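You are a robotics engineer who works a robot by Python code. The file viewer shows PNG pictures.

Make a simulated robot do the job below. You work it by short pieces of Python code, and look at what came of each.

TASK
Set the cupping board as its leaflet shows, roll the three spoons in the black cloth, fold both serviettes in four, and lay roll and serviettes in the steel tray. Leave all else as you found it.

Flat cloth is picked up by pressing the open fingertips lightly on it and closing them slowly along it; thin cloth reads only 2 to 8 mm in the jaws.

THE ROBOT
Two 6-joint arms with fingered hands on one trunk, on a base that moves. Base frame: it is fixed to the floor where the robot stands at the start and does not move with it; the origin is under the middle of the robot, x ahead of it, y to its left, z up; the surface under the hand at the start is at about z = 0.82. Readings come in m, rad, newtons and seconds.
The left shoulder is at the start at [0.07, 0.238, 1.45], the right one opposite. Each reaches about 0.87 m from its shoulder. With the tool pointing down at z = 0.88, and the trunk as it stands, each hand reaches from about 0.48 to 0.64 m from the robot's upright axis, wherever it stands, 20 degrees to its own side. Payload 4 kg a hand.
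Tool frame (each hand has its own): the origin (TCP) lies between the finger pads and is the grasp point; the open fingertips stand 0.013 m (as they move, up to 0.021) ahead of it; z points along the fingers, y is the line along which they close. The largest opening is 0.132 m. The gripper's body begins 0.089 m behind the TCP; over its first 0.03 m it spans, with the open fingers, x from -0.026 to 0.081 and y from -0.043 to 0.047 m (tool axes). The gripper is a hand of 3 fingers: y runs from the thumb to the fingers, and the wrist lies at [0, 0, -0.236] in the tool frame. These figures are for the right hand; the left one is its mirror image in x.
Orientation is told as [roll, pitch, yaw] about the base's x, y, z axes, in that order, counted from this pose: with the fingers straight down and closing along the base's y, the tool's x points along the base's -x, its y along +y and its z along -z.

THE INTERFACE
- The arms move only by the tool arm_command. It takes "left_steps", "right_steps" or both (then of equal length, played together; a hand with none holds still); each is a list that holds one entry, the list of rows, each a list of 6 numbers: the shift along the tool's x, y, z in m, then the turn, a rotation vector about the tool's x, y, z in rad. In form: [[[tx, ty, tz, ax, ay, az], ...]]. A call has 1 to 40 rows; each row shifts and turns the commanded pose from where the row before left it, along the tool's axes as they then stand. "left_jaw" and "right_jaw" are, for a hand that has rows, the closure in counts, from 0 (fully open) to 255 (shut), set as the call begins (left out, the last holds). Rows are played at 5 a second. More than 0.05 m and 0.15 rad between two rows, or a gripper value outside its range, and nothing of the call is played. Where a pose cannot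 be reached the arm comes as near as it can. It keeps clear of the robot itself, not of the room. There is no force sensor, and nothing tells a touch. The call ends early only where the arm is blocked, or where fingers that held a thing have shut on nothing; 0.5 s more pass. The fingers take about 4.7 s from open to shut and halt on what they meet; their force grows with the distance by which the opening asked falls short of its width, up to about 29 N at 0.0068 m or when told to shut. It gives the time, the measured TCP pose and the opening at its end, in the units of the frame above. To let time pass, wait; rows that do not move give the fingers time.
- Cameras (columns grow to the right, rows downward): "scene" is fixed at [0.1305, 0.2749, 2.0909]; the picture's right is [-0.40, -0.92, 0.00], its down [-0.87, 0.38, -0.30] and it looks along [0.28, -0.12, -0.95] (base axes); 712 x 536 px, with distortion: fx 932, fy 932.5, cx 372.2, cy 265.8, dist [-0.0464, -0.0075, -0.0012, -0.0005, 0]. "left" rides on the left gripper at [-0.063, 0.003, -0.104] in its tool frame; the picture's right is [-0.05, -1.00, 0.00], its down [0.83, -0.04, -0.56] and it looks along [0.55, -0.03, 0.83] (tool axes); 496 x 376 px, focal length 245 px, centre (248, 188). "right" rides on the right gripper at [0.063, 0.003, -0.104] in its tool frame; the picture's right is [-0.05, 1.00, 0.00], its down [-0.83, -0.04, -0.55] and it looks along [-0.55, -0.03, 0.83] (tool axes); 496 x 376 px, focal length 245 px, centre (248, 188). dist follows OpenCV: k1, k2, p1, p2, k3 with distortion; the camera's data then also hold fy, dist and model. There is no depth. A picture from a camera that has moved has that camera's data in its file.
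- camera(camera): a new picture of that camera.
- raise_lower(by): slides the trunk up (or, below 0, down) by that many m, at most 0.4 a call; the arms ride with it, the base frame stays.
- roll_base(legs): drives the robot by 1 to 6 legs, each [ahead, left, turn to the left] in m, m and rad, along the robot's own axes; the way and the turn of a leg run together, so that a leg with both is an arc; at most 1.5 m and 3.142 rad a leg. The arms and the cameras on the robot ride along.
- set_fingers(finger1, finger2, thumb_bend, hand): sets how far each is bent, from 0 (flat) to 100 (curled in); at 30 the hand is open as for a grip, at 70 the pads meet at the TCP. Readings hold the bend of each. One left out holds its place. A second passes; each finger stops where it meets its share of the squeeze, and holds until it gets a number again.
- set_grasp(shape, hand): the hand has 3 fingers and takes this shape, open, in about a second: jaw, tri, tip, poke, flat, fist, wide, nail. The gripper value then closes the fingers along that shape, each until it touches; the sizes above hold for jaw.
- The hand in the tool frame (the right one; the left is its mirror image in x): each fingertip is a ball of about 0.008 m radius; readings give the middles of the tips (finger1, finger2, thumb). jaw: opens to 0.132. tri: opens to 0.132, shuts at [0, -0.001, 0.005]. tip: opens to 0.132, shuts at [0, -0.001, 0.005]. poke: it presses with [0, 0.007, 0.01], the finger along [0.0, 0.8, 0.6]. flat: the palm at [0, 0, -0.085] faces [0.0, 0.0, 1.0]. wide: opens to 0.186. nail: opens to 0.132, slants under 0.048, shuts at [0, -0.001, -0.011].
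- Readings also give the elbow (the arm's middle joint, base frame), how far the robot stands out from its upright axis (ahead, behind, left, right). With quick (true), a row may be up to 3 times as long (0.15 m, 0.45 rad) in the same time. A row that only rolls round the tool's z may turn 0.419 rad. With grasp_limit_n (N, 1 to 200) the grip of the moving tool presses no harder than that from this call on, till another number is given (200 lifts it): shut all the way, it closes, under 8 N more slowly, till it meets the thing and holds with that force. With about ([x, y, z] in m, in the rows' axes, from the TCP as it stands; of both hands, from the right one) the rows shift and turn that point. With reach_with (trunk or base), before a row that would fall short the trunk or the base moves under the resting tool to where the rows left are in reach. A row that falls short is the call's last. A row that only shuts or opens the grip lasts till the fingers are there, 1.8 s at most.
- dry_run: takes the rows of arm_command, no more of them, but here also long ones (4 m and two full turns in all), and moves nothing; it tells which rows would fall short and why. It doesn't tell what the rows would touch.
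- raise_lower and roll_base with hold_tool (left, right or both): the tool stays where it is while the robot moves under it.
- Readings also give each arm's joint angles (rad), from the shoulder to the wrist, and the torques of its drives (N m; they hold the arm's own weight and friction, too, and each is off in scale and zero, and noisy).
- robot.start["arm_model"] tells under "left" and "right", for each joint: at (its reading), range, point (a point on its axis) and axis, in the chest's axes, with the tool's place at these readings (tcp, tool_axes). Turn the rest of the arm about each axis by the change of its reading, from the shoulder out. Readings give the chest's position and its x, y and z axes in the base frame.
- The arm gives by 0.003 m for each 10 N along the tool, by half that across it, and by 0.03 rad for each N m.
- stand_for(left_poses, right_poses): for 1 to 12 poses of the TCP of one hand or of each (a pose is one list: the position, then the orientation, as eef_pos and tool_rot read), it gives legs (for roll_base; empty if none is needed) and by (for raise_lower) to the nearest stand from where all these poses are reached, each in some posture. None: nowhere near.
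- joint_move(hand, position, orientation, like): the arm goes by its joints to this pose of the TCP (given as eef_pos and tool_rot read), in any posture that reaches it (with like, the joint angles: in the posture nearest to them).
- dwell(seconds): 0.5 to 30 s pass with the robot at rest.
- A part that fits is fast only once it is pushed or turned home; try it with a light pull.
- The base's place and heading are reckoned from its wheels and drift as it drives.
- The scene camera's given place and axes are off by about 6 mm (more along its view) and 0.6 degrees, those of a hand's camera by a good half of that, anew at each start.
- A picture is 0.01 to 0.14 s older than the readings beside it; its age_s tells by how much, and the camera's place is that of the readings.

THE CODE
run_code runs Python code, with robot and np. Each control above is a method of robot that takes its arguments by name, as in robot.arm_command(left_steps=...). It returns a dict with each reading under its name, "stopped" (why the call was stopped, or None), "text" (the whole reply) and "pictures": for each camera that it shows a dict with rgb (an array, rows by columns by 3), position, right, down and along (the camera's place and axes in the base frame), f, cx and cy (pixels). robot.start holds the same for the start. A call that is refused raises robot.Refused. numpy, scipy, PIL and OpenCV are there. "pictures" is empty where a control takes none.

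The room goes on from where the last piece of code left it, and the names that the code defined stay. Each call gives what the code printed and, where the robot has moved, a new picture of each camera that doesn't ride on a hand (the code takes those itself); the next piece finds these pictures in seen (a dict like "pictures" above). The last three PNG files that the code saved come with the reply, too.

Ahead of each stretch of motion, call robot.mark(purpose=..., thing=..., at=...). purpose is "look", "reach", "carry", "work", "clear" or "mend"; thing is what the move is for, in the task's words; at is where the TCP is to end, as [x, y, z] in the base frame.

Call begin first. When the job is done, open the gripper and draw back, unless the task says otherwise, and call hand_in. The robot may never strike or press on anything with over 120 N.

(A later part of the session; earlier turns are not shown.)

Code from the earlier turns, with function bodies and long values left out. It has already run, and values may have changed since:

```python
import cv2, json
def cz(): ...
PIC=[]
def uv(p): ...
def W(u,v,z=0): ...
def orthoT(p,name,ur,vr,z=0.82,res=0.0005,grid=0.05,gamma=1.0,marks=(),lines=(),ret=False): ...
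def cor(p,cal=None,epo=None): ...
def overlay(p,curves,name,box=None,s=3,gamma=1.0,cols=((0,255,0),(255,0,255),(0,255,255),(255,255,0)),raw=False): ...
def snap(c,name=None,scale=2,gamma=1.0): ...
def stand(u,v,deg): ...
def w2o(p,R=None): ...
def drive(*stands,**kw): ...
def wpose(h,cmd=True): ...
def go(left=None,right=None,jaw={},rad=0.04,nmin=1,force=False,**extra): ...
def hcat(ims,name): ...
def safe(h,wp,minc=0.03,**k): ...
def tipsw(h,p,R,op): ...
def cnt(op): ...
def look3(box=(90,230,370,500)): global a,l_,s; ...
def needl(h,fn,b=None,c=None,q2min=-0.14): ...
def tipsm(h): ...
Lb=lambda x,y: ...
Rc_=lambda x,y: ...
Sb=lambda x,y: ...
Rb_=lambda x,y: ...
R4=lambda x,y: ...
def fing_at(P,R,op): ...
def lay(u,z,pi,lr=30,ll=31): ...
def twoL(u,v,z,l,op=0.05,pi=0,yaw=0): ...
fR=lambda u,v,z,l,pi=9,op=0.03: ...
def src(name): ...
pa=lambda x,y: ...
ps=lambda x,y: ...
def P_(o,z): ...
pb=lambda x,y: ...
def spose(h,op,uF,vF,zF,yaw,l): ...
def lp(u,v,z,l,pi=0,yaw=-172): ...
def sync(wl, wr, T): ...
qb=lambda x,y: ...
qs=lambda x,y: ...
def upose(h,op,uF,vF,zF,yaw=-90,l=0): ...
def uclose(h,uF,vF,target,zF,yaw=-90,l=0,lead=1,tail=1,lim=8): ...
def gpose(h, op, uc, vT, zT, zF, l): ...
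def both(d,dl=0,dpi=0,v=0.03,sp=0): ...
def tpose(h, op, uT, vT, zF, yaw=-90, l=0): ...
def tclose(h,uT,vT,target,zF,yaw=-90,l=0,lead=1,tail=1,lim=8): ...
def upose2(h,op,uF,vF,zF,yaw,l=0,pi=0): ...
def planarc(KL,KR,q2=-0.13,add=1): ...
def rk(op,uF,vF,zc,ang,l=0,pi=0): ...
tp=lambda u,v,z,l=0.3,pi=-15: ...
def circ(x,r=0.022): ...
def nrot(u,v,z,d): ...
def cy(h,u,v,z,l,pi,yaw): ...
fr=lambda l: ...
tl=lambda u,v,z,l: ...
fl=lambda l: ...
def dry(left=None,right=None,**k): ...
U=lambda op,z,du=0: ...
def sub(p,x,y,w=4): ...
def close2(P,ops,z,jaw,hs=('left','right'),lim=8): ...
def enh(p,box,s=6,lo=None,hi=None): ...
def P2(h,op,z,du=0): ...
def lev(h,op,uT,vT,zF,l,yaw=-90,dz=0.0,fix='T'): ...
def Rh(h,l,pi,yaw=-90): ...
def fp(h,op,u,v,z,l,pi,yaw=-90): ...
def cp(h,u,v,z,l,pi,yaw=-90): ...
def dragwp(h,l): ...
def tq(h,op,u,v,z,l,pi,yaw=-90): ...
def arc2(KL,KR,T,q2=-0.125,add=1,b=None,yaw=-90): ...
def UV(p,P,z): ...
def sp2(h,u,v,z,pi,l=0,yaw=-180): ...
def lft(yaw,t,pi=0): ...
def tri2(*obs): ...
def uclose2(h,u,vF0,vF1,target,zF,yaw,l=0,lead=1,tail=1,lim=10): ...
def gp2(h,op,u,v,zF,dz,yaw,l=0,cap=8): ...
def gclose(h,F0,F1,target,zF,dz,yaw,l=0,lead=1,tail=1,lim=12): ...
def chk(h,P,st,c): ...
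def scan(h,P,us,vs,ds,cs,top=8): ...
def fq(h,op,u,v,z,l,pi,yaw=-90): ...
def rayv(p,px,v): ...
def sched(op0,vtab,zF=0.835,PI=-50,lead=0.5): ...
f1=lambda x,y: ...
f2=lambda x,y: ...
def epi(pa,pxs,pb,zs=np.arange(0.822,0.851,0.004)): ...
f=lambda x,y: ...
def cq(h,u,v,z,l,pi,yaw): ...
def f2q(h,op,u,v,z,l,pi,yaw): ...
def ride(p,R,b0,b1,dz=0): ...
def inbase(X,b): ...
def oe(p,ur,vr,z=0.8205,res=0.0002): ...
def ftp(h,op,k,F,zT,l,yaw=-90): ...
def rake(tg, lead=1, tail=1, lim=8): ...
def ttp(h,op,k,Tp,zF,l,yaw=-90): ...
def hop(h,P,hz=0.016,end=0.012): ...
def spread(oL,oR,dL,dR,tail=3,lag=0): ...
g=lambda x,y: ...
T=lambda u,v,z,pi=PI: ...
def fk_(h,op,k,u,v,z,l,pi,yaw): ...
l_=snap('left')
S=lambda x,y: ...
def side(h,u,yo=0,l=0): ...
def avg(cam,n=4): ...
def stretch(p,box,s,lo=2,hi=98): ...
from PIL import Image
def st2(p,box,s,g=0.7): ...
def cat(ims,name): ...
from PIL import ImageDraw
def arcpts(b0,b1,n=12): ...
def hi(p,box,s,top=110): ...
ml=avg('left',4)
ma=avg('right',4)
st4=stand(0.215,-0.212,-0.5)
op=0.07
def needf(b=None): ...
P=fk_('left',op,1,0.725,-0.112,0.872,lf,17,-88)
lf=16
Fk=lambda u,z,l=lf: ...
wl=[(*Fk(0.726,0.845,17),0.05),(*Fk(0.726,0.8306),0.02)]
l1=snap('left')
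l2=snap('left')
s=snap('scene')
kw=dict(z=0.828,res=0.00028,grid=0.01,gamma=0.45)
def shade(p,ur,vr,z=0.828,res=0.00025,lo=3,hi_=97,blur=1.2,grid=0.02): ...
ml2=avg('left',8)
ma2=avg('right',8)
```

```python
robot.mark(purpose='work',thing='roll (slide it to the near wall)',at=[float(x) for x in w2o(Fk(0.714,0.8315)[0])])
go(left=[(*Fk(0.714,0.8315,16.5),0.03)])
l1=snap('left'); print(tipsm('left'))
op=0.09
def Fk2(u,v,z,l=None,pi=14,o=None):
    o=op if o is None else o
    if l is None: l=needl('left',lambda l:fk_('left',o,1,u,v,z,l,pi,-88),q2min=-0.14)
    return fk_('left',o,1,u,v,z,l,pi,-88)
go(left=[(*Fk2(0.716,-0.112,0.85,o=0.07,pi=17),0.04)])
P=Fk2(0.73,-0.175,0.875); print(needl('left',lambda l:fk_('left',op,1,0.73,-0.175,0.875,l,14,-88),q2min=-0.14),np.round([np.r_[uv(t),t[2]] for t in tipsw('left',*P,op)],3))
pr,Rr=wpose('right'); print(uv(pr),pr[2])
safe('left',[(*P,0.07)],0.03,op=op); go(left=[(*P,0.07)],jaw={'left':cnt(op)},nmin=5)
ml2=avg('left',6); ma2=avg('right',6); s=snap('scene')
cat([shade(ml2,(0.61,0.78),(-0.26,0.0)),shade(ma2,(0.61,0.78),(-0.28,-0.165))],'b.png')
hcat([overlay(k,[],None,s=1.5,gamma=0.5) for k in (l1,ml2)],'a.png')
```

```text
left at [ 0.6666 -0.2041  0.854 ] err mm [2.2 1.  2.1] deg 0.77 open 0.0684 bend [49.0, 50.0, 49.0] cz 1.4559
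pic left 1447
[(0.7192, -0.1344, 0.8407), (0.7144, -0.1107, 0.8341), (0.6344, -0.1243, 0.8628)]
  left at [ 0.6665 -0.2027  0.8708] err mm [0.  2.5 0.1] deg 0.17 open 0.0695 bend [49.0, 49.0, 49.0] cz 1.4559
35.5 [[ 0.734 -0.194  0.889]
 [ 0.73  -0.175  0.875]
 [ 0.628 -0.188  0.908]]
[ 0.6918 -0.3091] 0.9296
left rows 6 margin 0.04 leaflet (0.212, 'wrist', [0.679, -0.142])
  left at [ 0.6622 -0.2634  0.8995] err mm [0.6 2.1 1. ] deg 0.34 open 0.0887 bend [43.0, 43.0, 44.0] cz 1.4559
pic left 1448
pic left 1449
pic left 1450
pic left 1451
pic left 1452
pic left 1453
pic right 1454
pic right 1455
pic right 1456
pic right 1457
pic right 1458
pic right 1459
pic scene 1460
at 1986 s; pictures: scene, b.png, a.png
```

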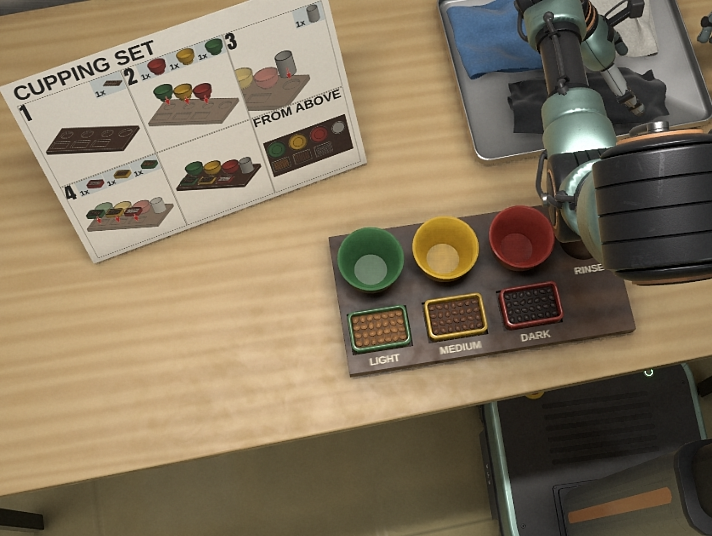

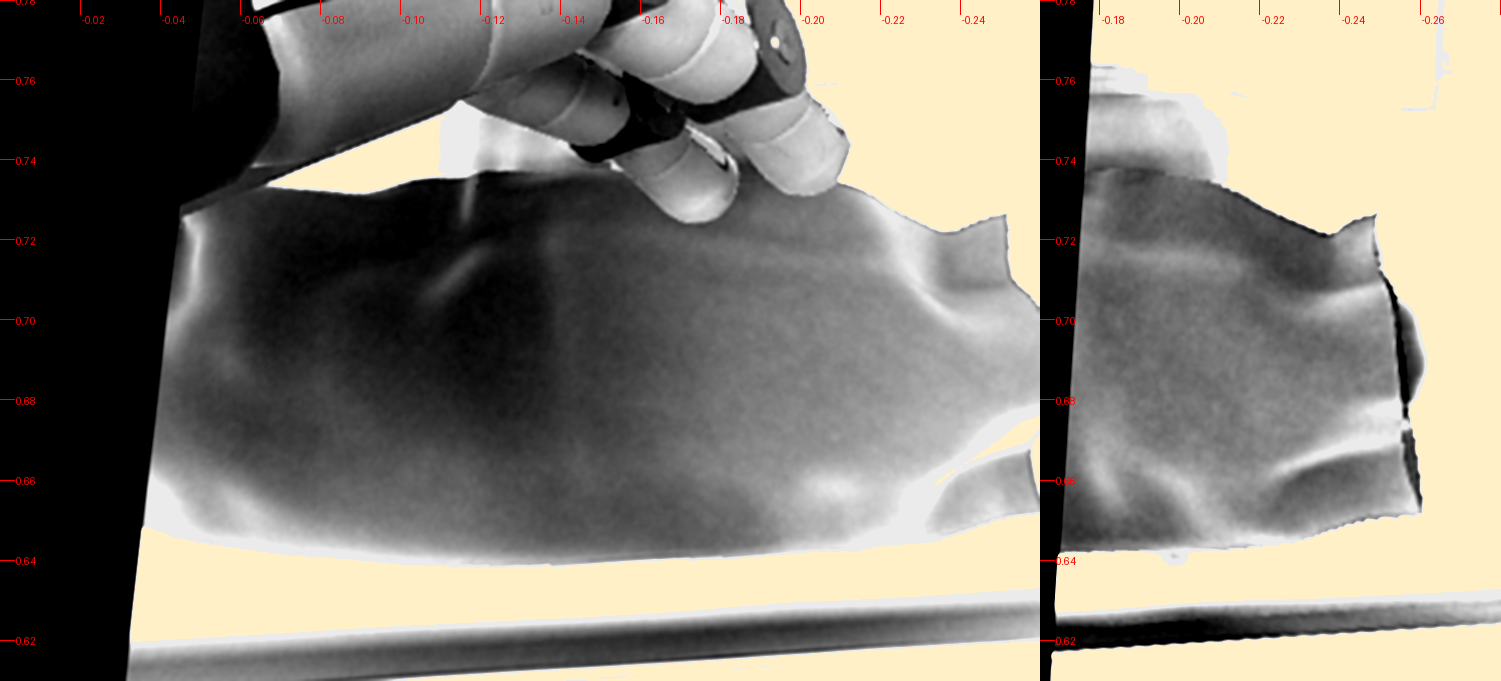

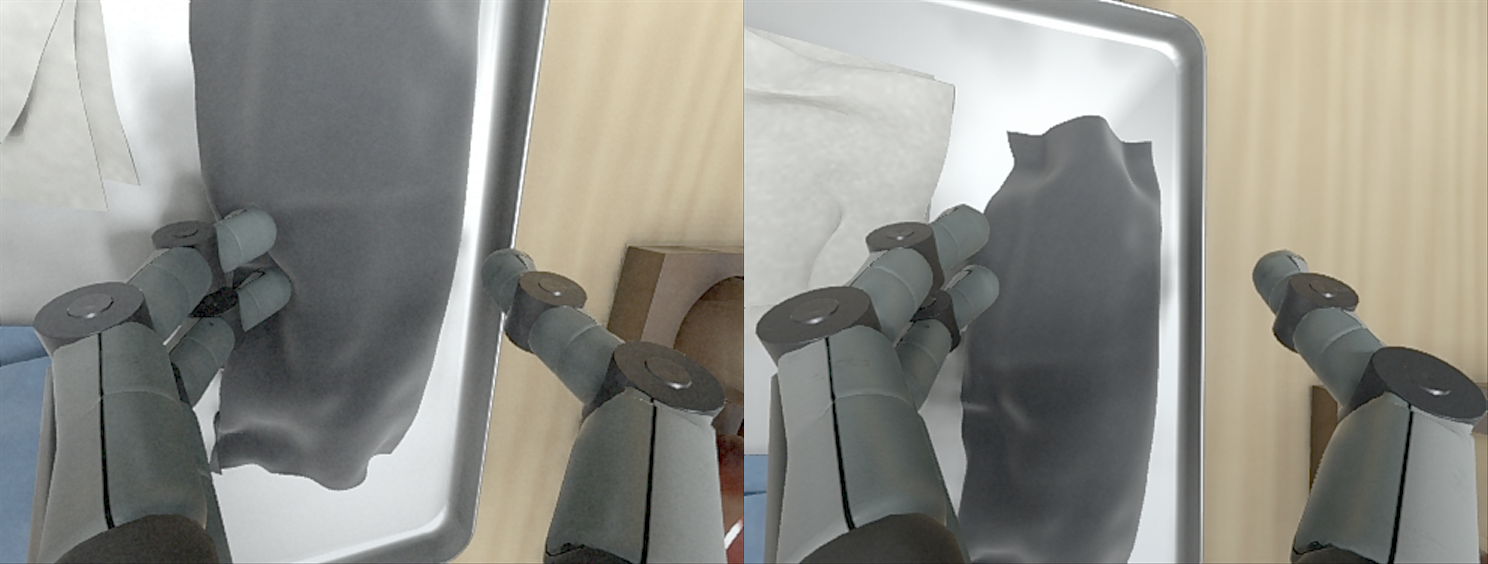

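```python
vP=-0.19
LF=needl('left',lambda l:fk_('left',op,1,0.70,vP,0.831,l,14,-88),q2min=-0.14); print(LF)
robot.mark(purpose='work',thing='roll (push the spoons together)',at=[float(x) for x in w2o(Fk2(0.702,vP,0.8308,LF)[0])])
wl=[(*Fk2(0.7305,vP,0.846,LF+1),0.05),(*Fk2(0.7305,vP,0.8305,LF),0.02)]
print(np.round([np.r_[uv(t),t[2]] for t in tipsw('left',*Fk2(0.702,vP,0.8308,LF),op)],3))
safe('left',wl,0.03,op=op,rad=0.003); go(left=wl,rad=0.003)
l1=snap('left'); print(tipsm('left'))
go(left=[(*Fk2(0.703,vP,0.8308,LF),0.025)])
ml2=avg('left',6); ma2=avg('right',6); print(tipsm('left'))
cat([shade(ml2,(0.60,0.77),(-0.27,-0.03)),shade(ma2,(0.60,0.77),(-0.28,-0.165))],'b.png')
hcat([overlay(k,[],None,s=1.5,gamma=0.5) for k in (l1,ml2)],'a.png')
```

```text
39.0
[[ 0.706 -0.209  0.845]
 [ 0.702 -0.19   0.831]
 [ 0.601 -0.202  0.865]]
left rows 8 margin 0.04 leaflet (0.206, 'wrist', [0.682, -0.198])
  left at [ 0.6616 -0.2785  0.8574] err mm [1.5 1.2 3. ] deg 0.74 open 0.0878 bend [43.0, 44.0, 43.0] cz 1.456
pic left 1461
[(0.736, -0.2077, 0.8485), (0.7302, -0.1892, 0.8339), (0.6303, -0.2001, 0.8667)]
  left at [ 0.6356 -0.2743  0.8577] err mm [2.7 1.5 3. ] deg 0.96 open 0.0909 bend [43.0, 43.0, 42.0] cz 1.4559
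pic left 1462
pic left 1463
pic left 1464
pic left 1465
pic left 1466
pic left 1467
pic right 1468
pic right 1469
pic right 1470
pic right 1471
pic right 1472
pic right 1473
[(0.7097, -0.2072, 0.849), (0.7061, -0.188, 0.8346), (0.6039, -0.1997, 0.8668)]
at 1990 s; pictures: scene, b.png, a.png
```

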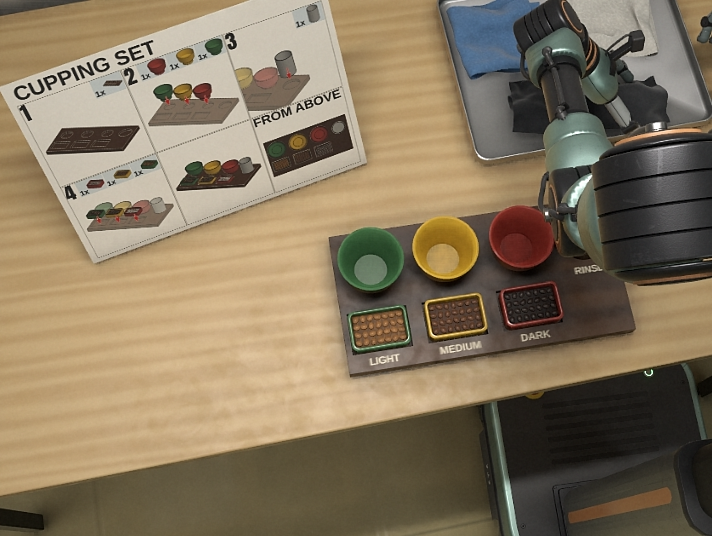

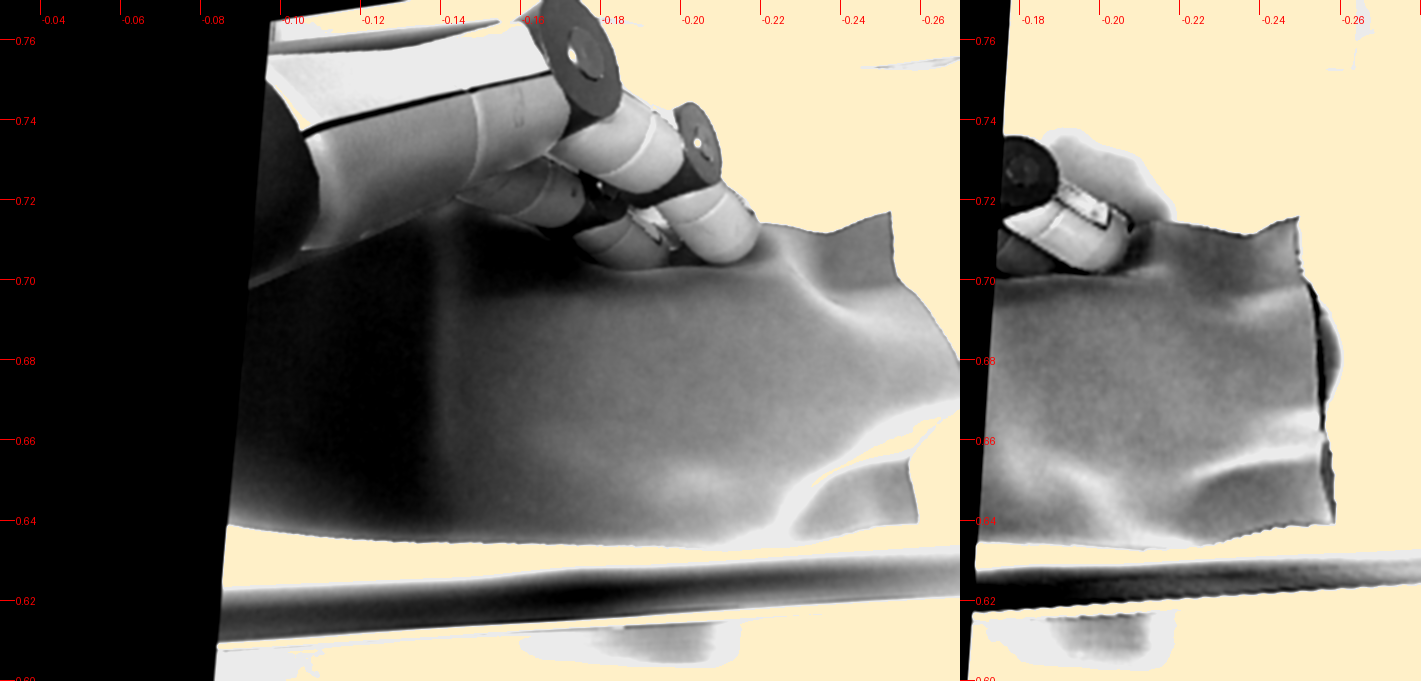

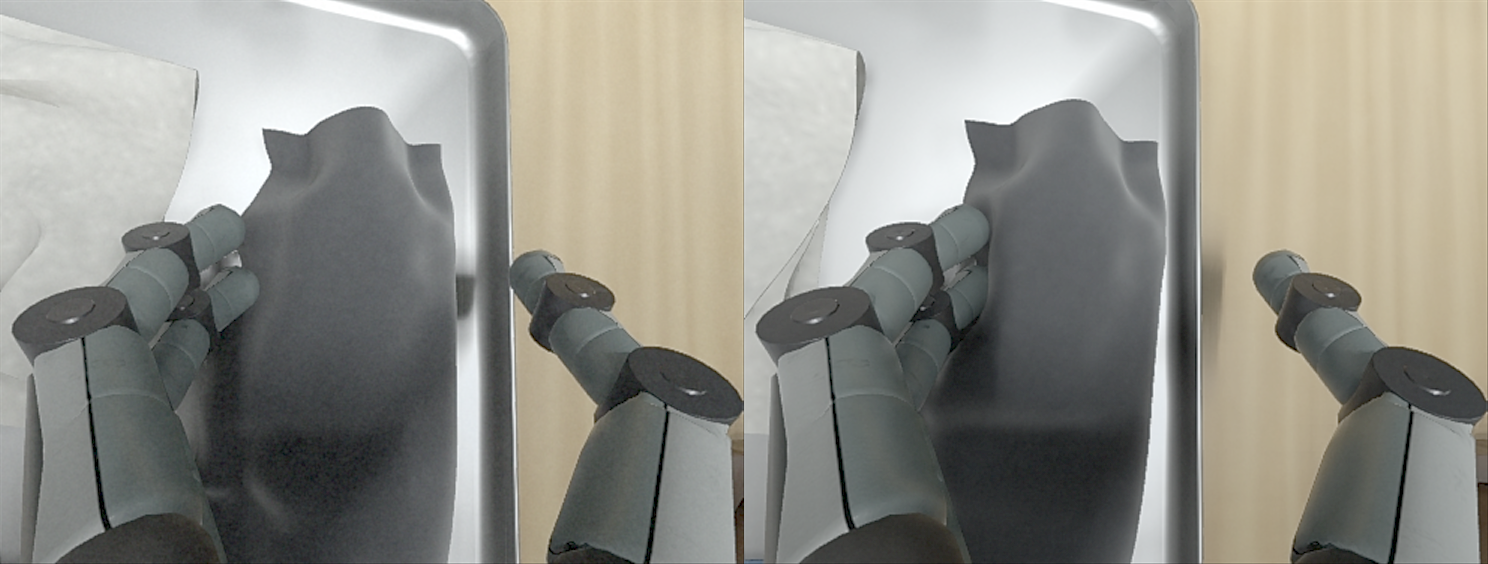

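```python
robot.mark(purpose='work',thing='roll (draw the slack into its tail)',at=[float(x) for x in w2o(Fk2(0.749,vP,0.8315,LF)[0])])
go(left=[(*Fk2(0.73,vP,0.8315,LF),0.025)])
l1=avg('left',3); print(tipsm('left'))
go(left=[(*Fk2(0.749,vP,0.8315,LF),0.025)])
ml2=avg('left',6); ma2=avg('right',6); print(tipsm('left'))
cat([shade(ml2,(0.60,0.77),(-0.27,-0.06)),shade(ma2,(0.60,0.77),(-0.28,-0.165))],'b.png')
shade(l1,(0.60,0.77),(-0.27,-0.06)).save('s.png')
hcat([overlay(k,[],None,s=1.5,gamma=0.5) for k in (l1,ml2)],'a.png')
```

```text
left at [ 0.6603 -0.2781  0.8577] err mm [0.7 1.6 2.3] deg 0.52 open 0.0882 bend [43.0, 43.0, 43.0] cz 1.456
pic left 1474
pic left 1475
pic left 1476
[(0.7346, -0.2075, 0.8486), (0.7296, -0.1888, 0.8337), (0.629, -0.1998, 0.8673)]
  left at [ 0.6788 -0.2815  0.858 ] err mm [0.4 0.9 2.6] deg 0.61 open 0.09 bend [43.0, 42.0, 43.0] cz 1.4559
pic left 1477
pic left 1478
pic left 1479
pic left 1480
pic left 1481
pic left 1482
pic right 1483
pic right 1484
pic right 1485
pic right 1486
pic right 1487
pic right 1488
[(0.7534, -0.2082, 0.849), (0.7505, -0.1887, 0.8353), (0.6478, -0.2006, 0.8675)]
at 1993 s; pictures: scene, b.png, s.png, a.png
```

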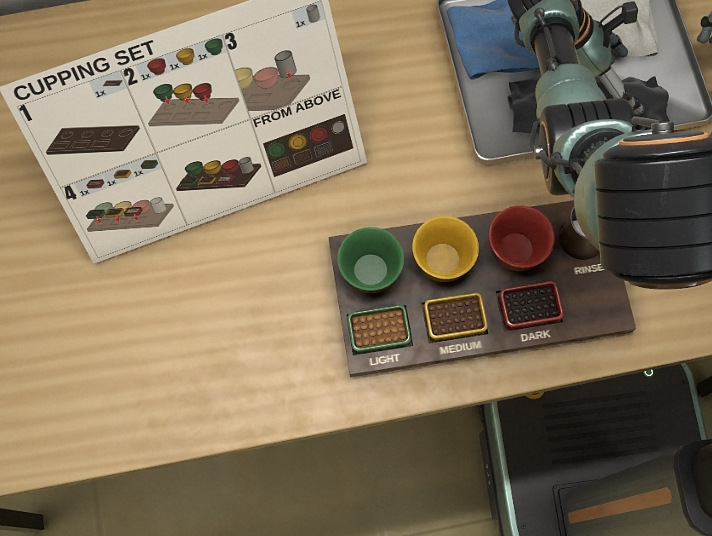

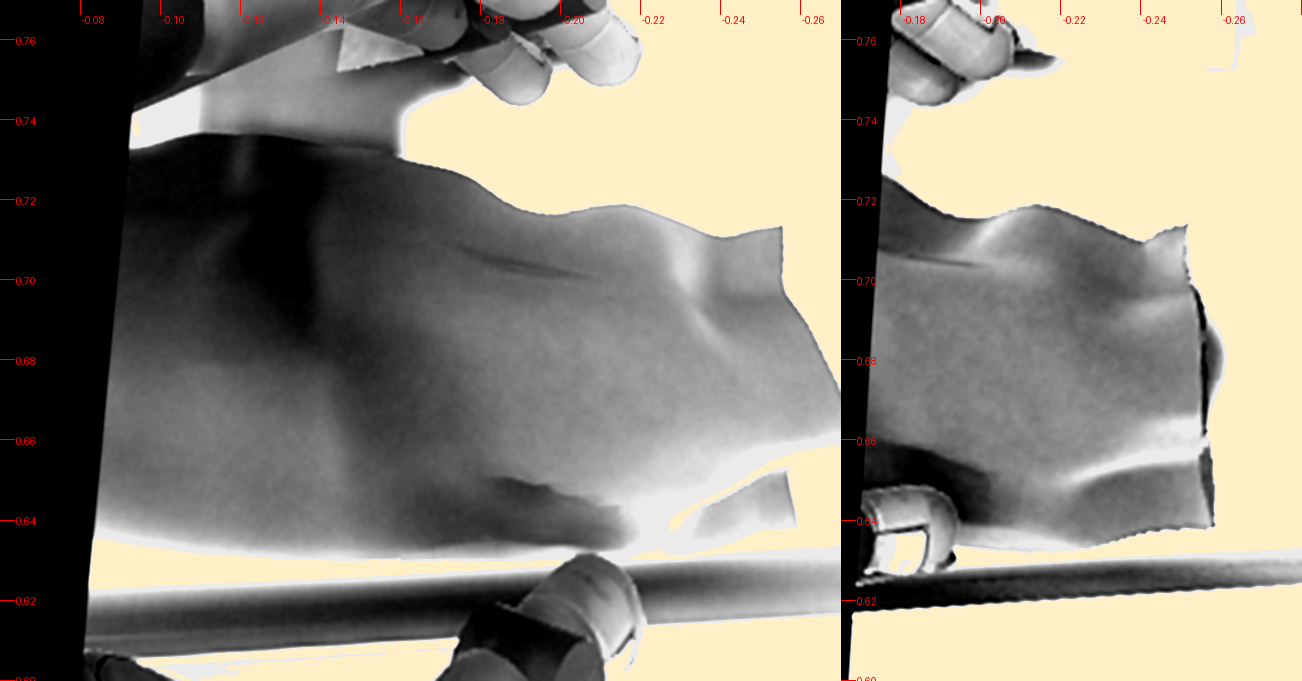

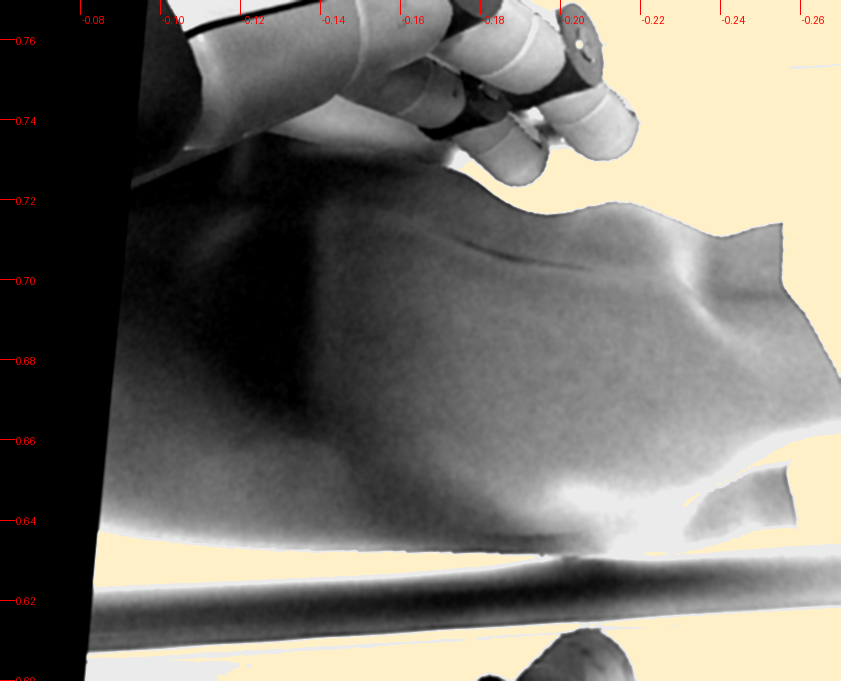

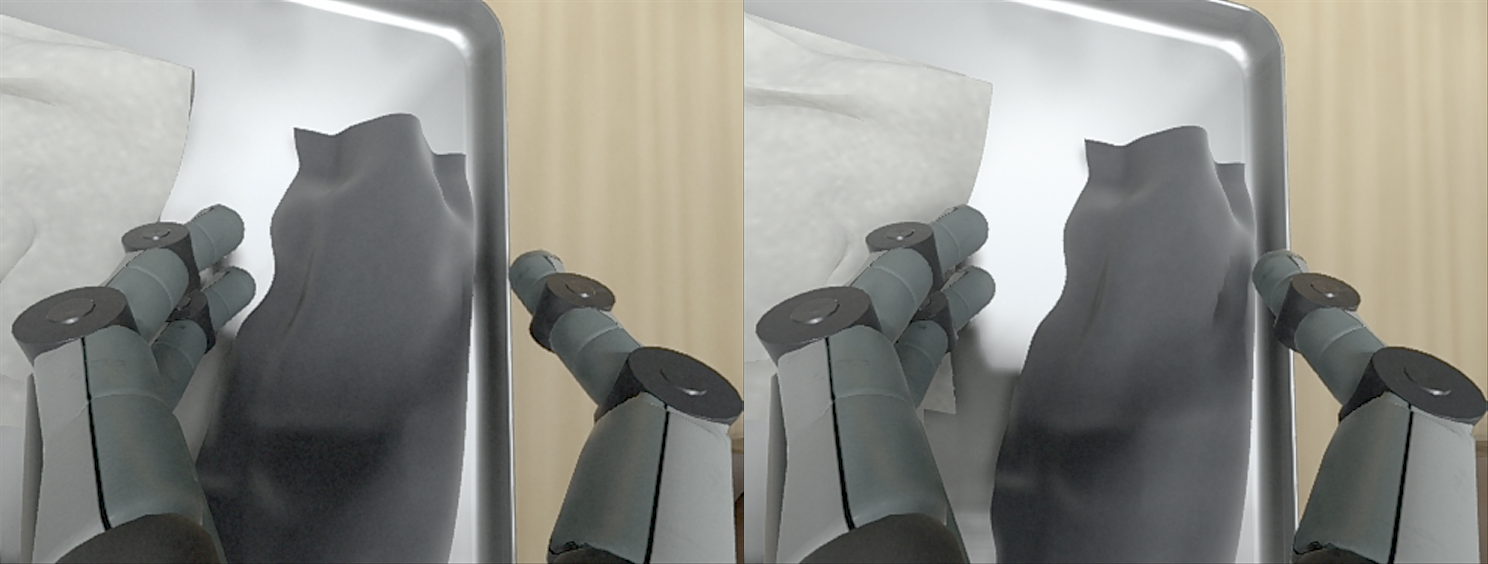

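```python
go(left=[(*Fk2(0.749,vP,0.862,LF+1),0.05)],jaw={'left':cnt(0.105)})
op=0.105; vP=-0.117
LF=max(needl('left',lambda l:fk_('left',op,1,u,vP,z,l,9,-88),q2min=-0.15) for u,z in ((0.70,0.83),(0.744,0.85))); print(LF)
print(np.round([np.r_[uv(t),t[2]] for t in tipsw('left',*Fk2(0.697,vP,0.8312,LF,9),op)],3))
robot.mark(purpose='work',thing='roll (tuck its tail in)',at=[float(x) for x in w2o(Fk2(0.697,vP,0.8312,LF,9)[0])])
wl=[(*Fk2(0.743,vP,0.862,LF+2,9),0.07),(*Fk2(0.743,vP,0.845,LF,9),0.04),(*Fk2(0.743,vP,0.8312,LF,9),0.02)]
safe('left',wl,0.03,op=op,rad=0.006); go(left=wl,rad=0.006)
l1=snap('left'); print(tipsm('left'))
go(left=[(*Fk2(0.698,vP,0.8314,LF,9),0.025)])
ml2=avg('left',5); print(tipsm('left'))
shade(ml2,(0.59,0.77),(-0.23,0.0)).save('b.png')
hcat([overlay(k,[],None,s=1.5,gamma=0.5) for k in (l1,ml2)],'a.png')
```

```text
  left at [ 0.6781 -0.2803  0.8863] err mm [-0.4  1.9  0.3] deg 0.24 open 0.1067 bend [38.0, 38.0, 37.0] cz 1.4559
21.0
[[ 0.699 -0.139  0.84 ]
 [ 0.697 -0.117  0.831]
 [ 0.578 -0.132  0.855]]
left rows 11 margin 0.04 leaflet (0.204, 'wrist', [0.687, -0.136])
  left at [ 0.6729 -0.2096  0.8519] err mm [-0.   1.8  2.4] deg 0.61 open 0.1047 bend [38.0, 39.0, 38.0] cz 1.456
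pic left 1489
[(0.7446, -0.1374, 0.8429), (0.742, -0.1153, 0.8348), (0.6231, -0.1292, 0.8578)]
  left at [ 0.6302 -0.2031  0.8521] err mm [1.8 1.9 2.4] deg 0.81 open 0.1052 bend [38.0, 38.0, 38.0] cz 1.4559
pic left 1490
pic left 1491
pic left 1492
pic left 1493
pic left 1494
[(0.7014, -0.1372, 0.8434), (0.6982, -0.1157, 0.8335), (0.5798, -0.1288, 0.8577)]
at 1999 s; pictures: scene, b.png, a.png
```

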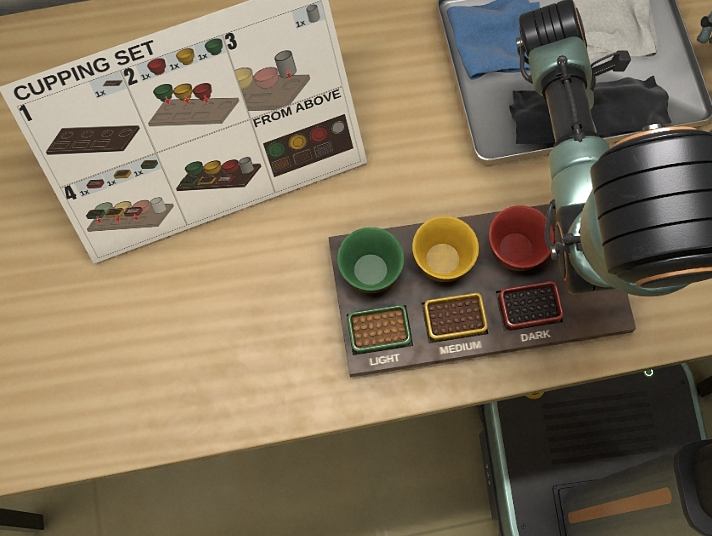

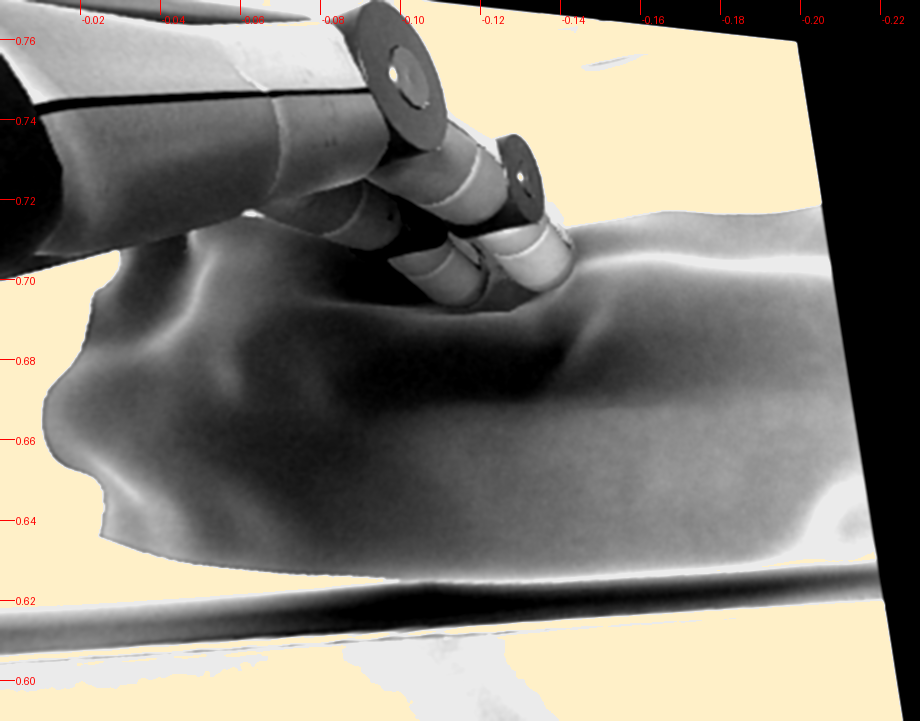

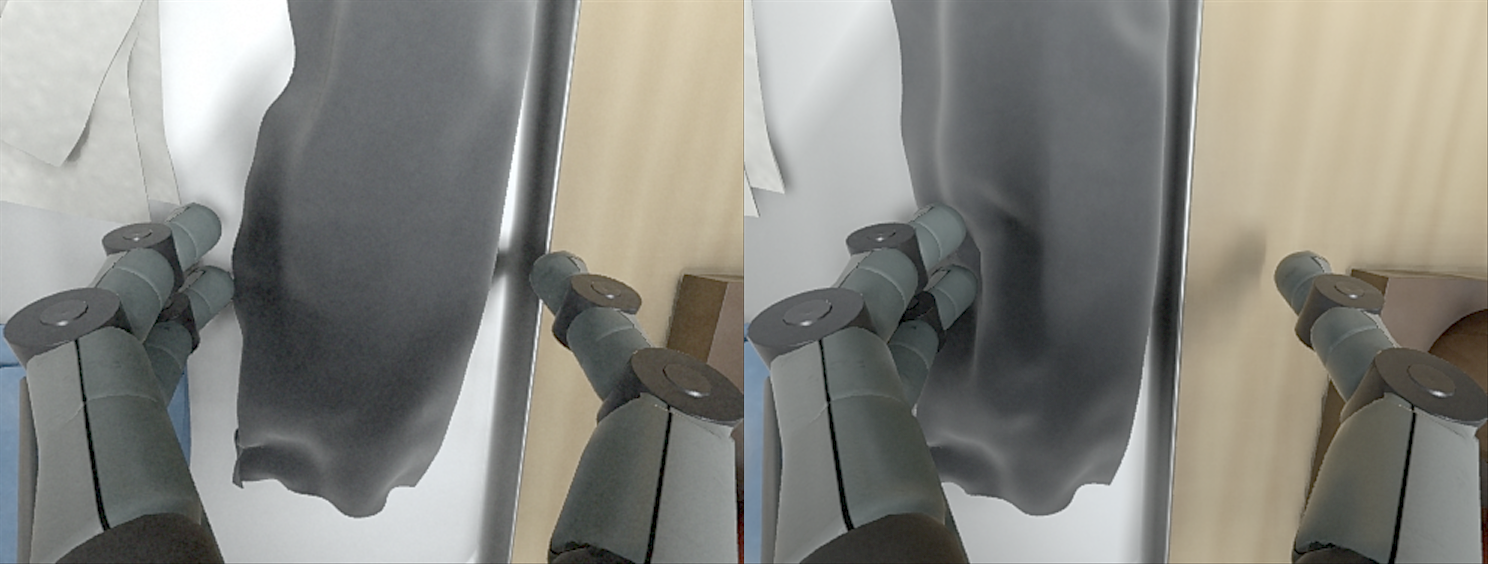

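```python
go(left=[(*Fk2(0.686,vP,0.8322,LF+0.5,9),0.02)])
l1=snap('left'); print(tipsm('left'))
wl=[(*Fk2(0.694,vP,0.848,LF+1,9),0.03),(*Fk2(0.708,vP,0.875,LF+2,9),0.05)]
safe('left',wl,0.03,op=op,rad=0.006); go(left=wl,rad=0.006)
ml2=avg('left',5); ma2=avg('right',5); s=snap('scene')
cat([shade(ml2,(0.59,0.77),(-0.23,0.0)),shade(ma2,(0.59,0.77),(-0.28,-0.165))],'b.png')
hcat([overlay(k,[],None,s=1.5,gamma=0.5) for k in (l1,ml2)],'a.png')
overlay(s,[],'s.png',box=(460,40,712,170),s=5,gamma=0.55)
```

```text
left at [ 0.6174 -0.2014  0.8524] err mm [0.9 1.8 1.8] deg 0.48 open 0.1052 bend [38.0, 38.0, 38.0] cz 1.456
pic left 1495
[(0.6885, -0.1373, 0.8434), (0.6863, -0.1152, 0.8347), (0.567, -0.129, 0.8584)]
left rows 7 margin 0.02 leaflet (0.213, 'wrist', [0.647, -0.128])
  left at [ 0.6372 -0.2038  0.8939] err mm [-1.2  2.3  0.3] deg 0.36 open 0.1045 bend [38.0, 38.0, 38.0] cz 1.4559
pic left 1496
pic left 1497
pic left 1498
pic left 1499
pic left 1500
pic right 1501
pic right 1502
pic right 1503
pic right 1504
pic right 1505
pic scene 1506
at 2002 s; pictures: scene, b.png, a.png, s.png
```

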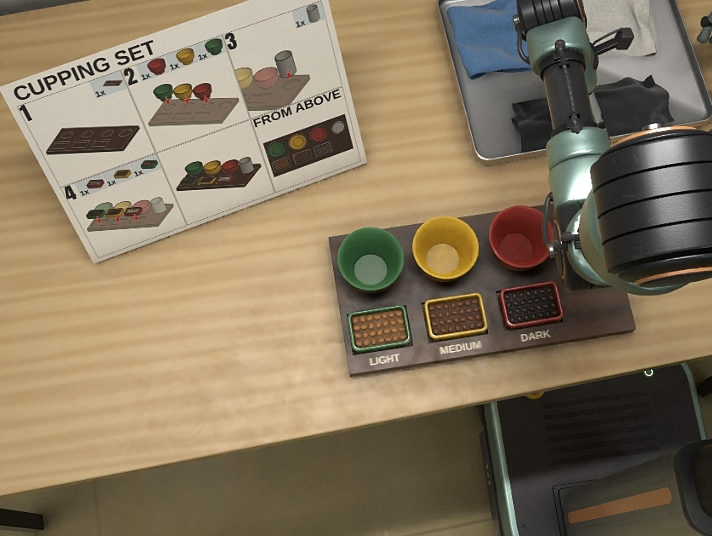

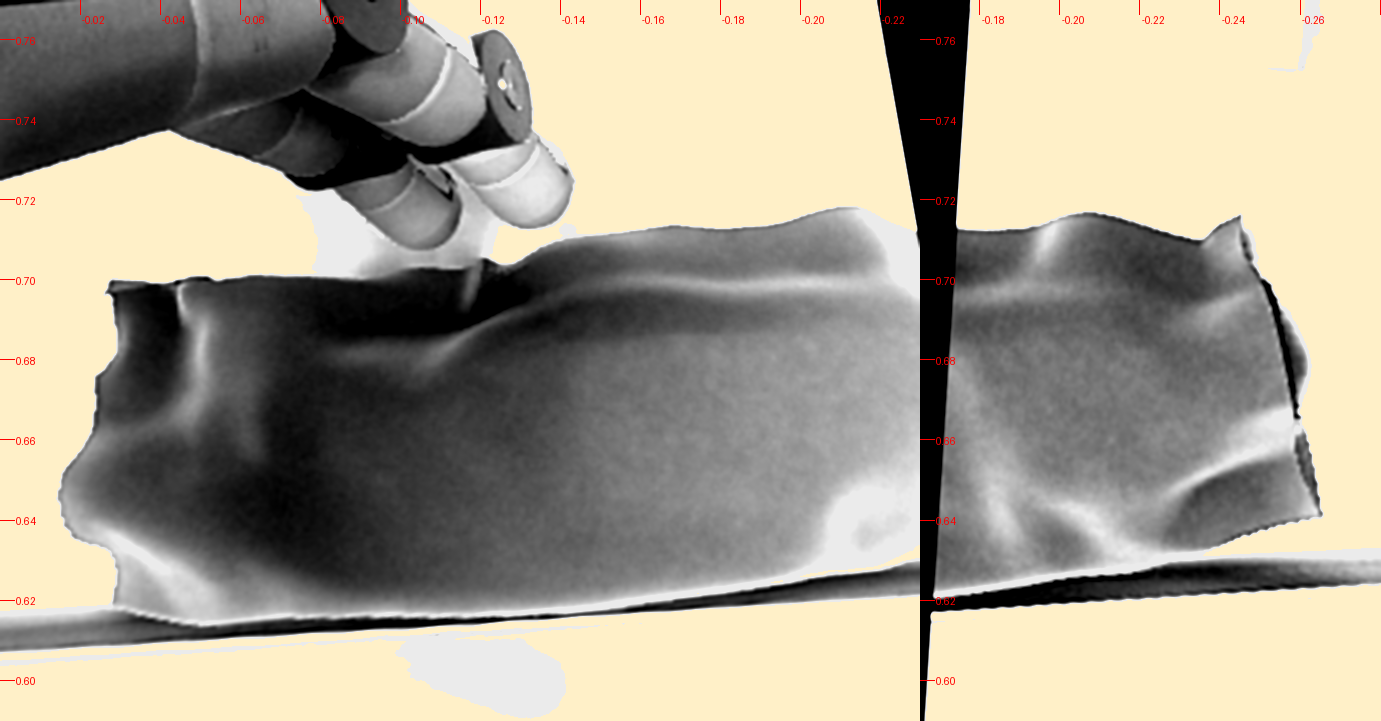

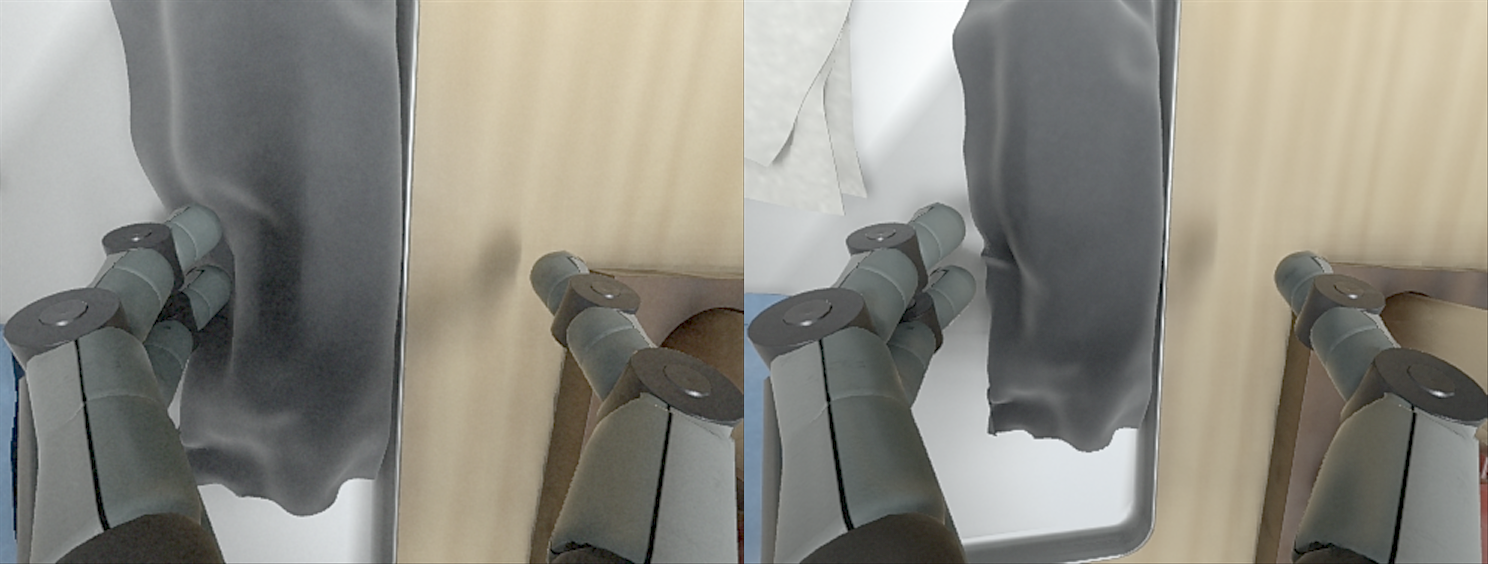

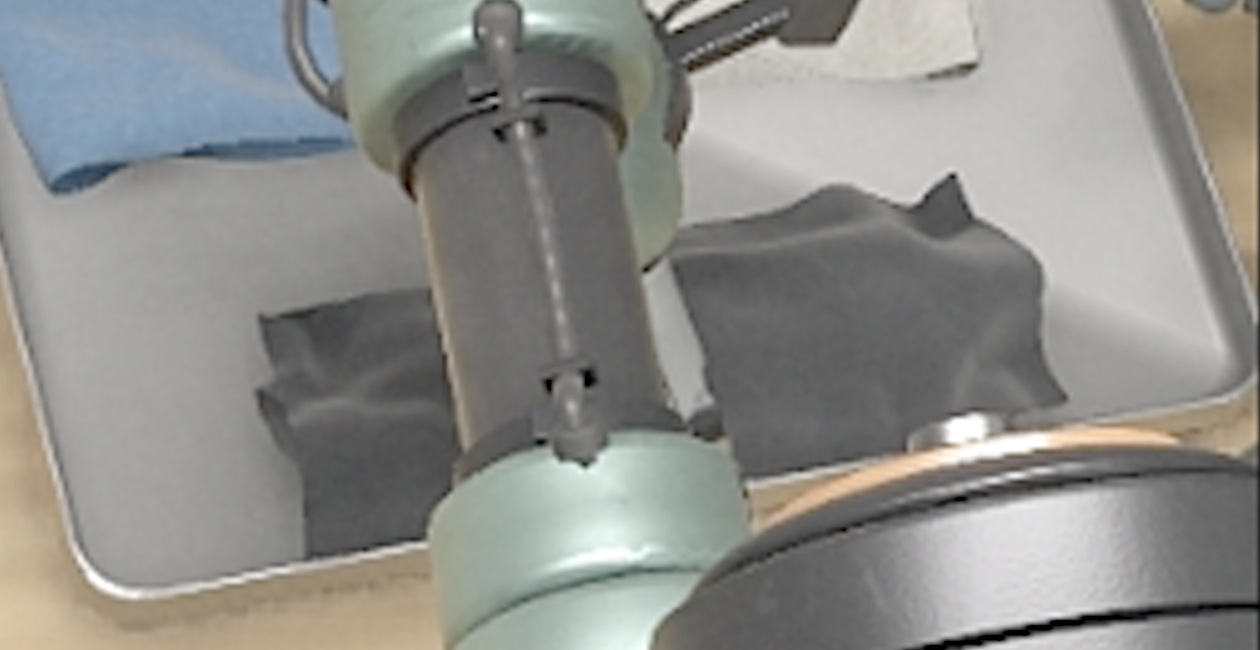

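```python
PL=cq('left',0.655,-0.045,1.03,12,0,-90); PR=cq('right',0.665,-0.335,1.03,18,0,-90)
lL=needl('left',lambda l:cq('left',0.655,-0.045,1.03,l,0,-90),q2min=-0.12); lR=needl('right',lambda l:cq('right',0.665,-0.335,1.03,l,0,-90),q2min=-0.12); print(lL,lR)
PL=cq('left',0.655,-0.045,1.03,lL,0,-90); PR=cq('right',0.665,-0.335,1.03,lR,0,-90)
robot.mark(purpose='clear',thing='roll and serviettes in the tray',at=[float(x) for x in w2o(PL[0])])
wl=[(*cq('left',0.652,-0.115,0.94,24,6,-89),0.08),(*PL,0.08)]; wr=[(*PR,0.05)]
print(chk('left',[w[:2] for w in wl],None,cz()))
safe('left',wl,0.04,rad=0.02); safe('right',wr,0.04)
go(left=wl,right=wr,rad=0.02,jaw={'left':0,'right':0},nmin=18,grasp_limit_n=200)
ml2=avg('left',3); ma2=avg('right',3)
hcat([overlay(k,[],None,s=1.5,gamma=0.6) for k in (ml2,ma2)],'a.png')
hcat([orthoT(cor(k),None,(0.57,0.93),(-0.35,0.08),z=0.83,res=0.00056,grid=0.02,gamma=0.6) for k in (ml2,ma2)],'b.png')
```

```text
21.5 23.5
[(-0.12, 0.22), (0.07, 0.03)]
left rows 11 margin 0.03 leaflet (0.202, 'hand', [0.655, -0.043])
right rows 12 margin 0.03 leaflet (0.486, 'cam', [0.69, -0.311])
  left at [ 0.6548 -0.1203  1.0342] err mm [-0.6  2.6 -0.1] deg 0.29 open 0.1316 bend [30.0, 30.0, 30.0] cz 1.4559
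  right at [ 0.6236 -0.4149  1.0341] err mm [ 0.3 -0.1 -0.1] deg 0.41 open 0.1318 bend [30.0, 30.0, 28.0] cz 1.4559
pic left 1507
pic left 1508
pic left 1509
pic right 1510
pic right 1511
pic right 1512
at 2006 s; pictures: scene, a.png, b.png
```

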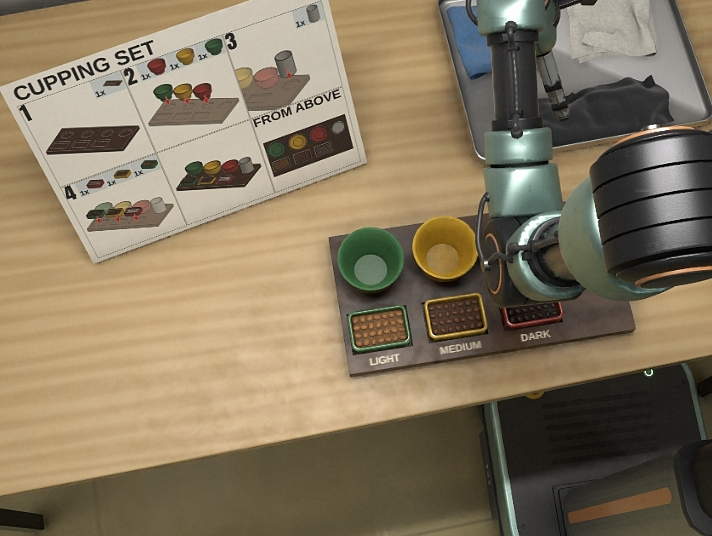

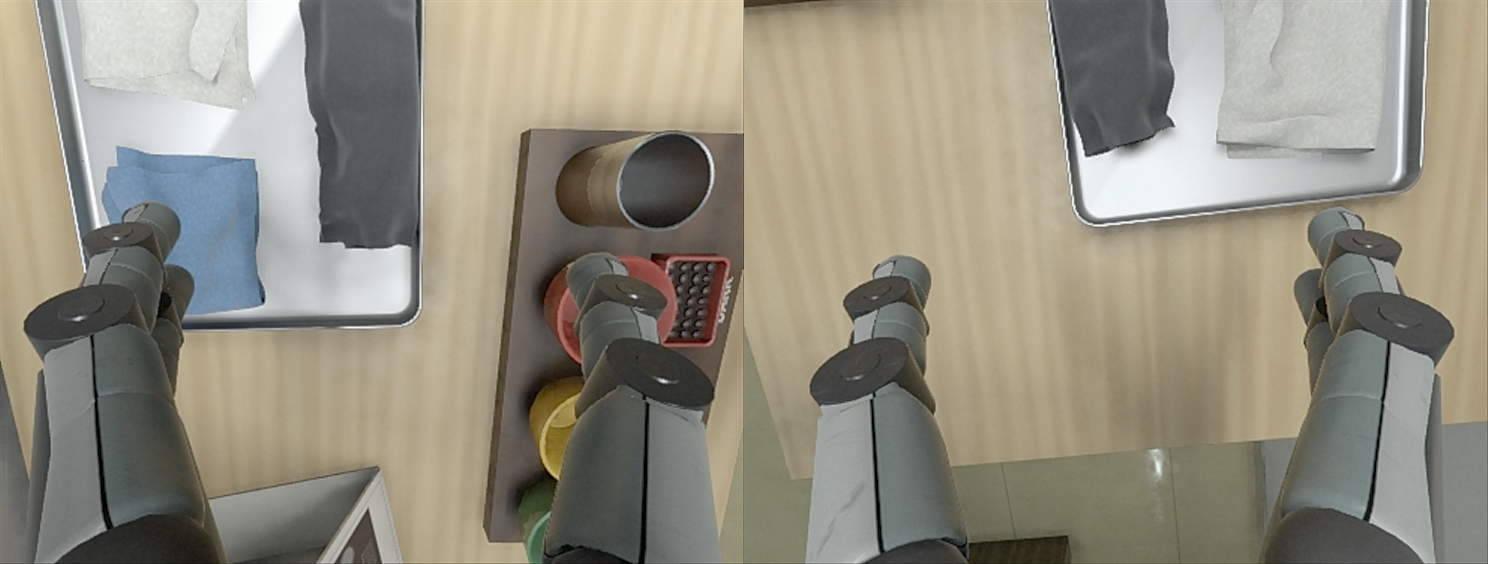

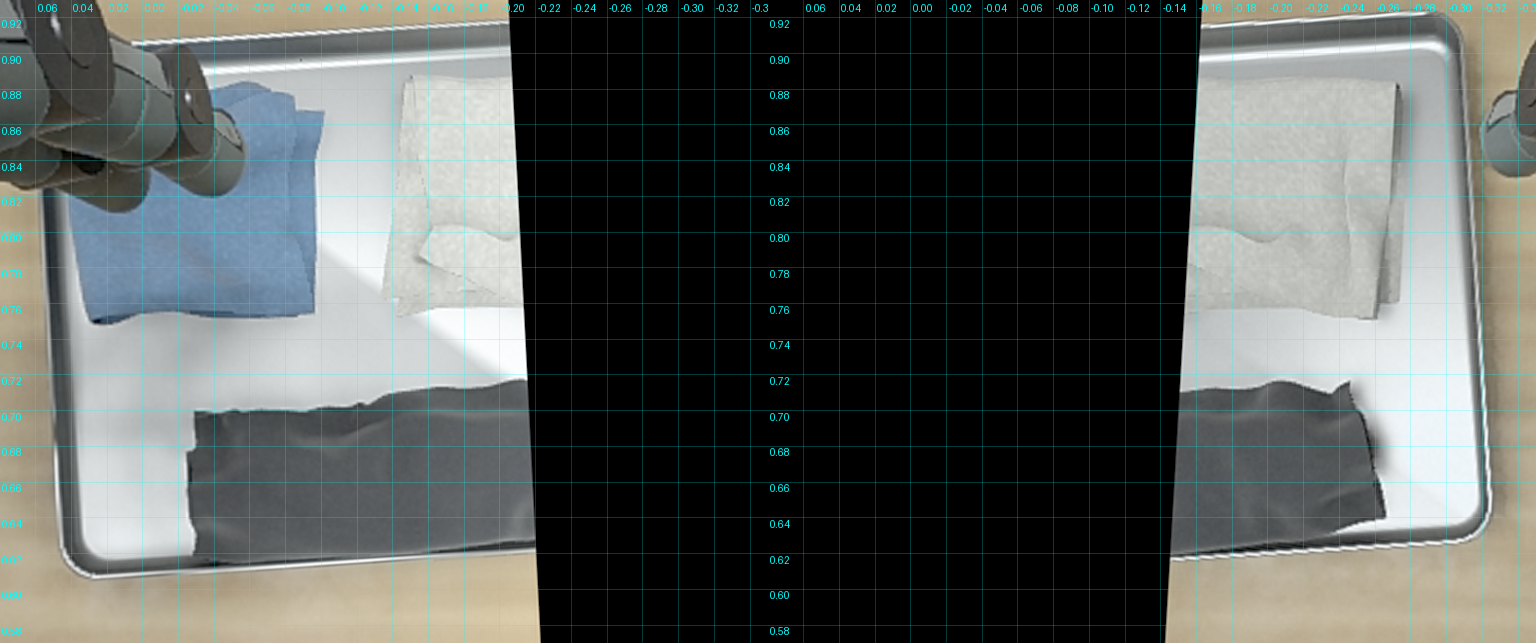

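```python
idx=[k for k in range(1225,1297) if PIC[k]['cam']=='right']
print(idx)
ims=[]
for k in idx[:20]:
    im=st2(PIC[k],(0,0,496,376),0.6,1.0); ImageDraw.Draw(im).text((2,2),str(k),fill=(255,0,0)); ims.append(im)
W_=5; o=Image.new('RGB',(ims[0].width*W_,ims[0].height*((len(ims)+W_-1)//W_)))
for i,im in enumerate(ims): o.paste(im,((i%W_)*im.width,(i//W_)*im.height))
o.save('a.png')
cat([stretch(PIC[1489],(0,0,130,160),5.5,2,70),stretch(PIC[1428],(0,0,170,160),4.6,2,70)],'b.png')
```

```text
[1247, 1250, 1253, 1254, 1256, 1257, 1258, 1259, 1262, 1265, 1268, 1271, 1284]
at 2006 s; pictures: a.png, b.png
```

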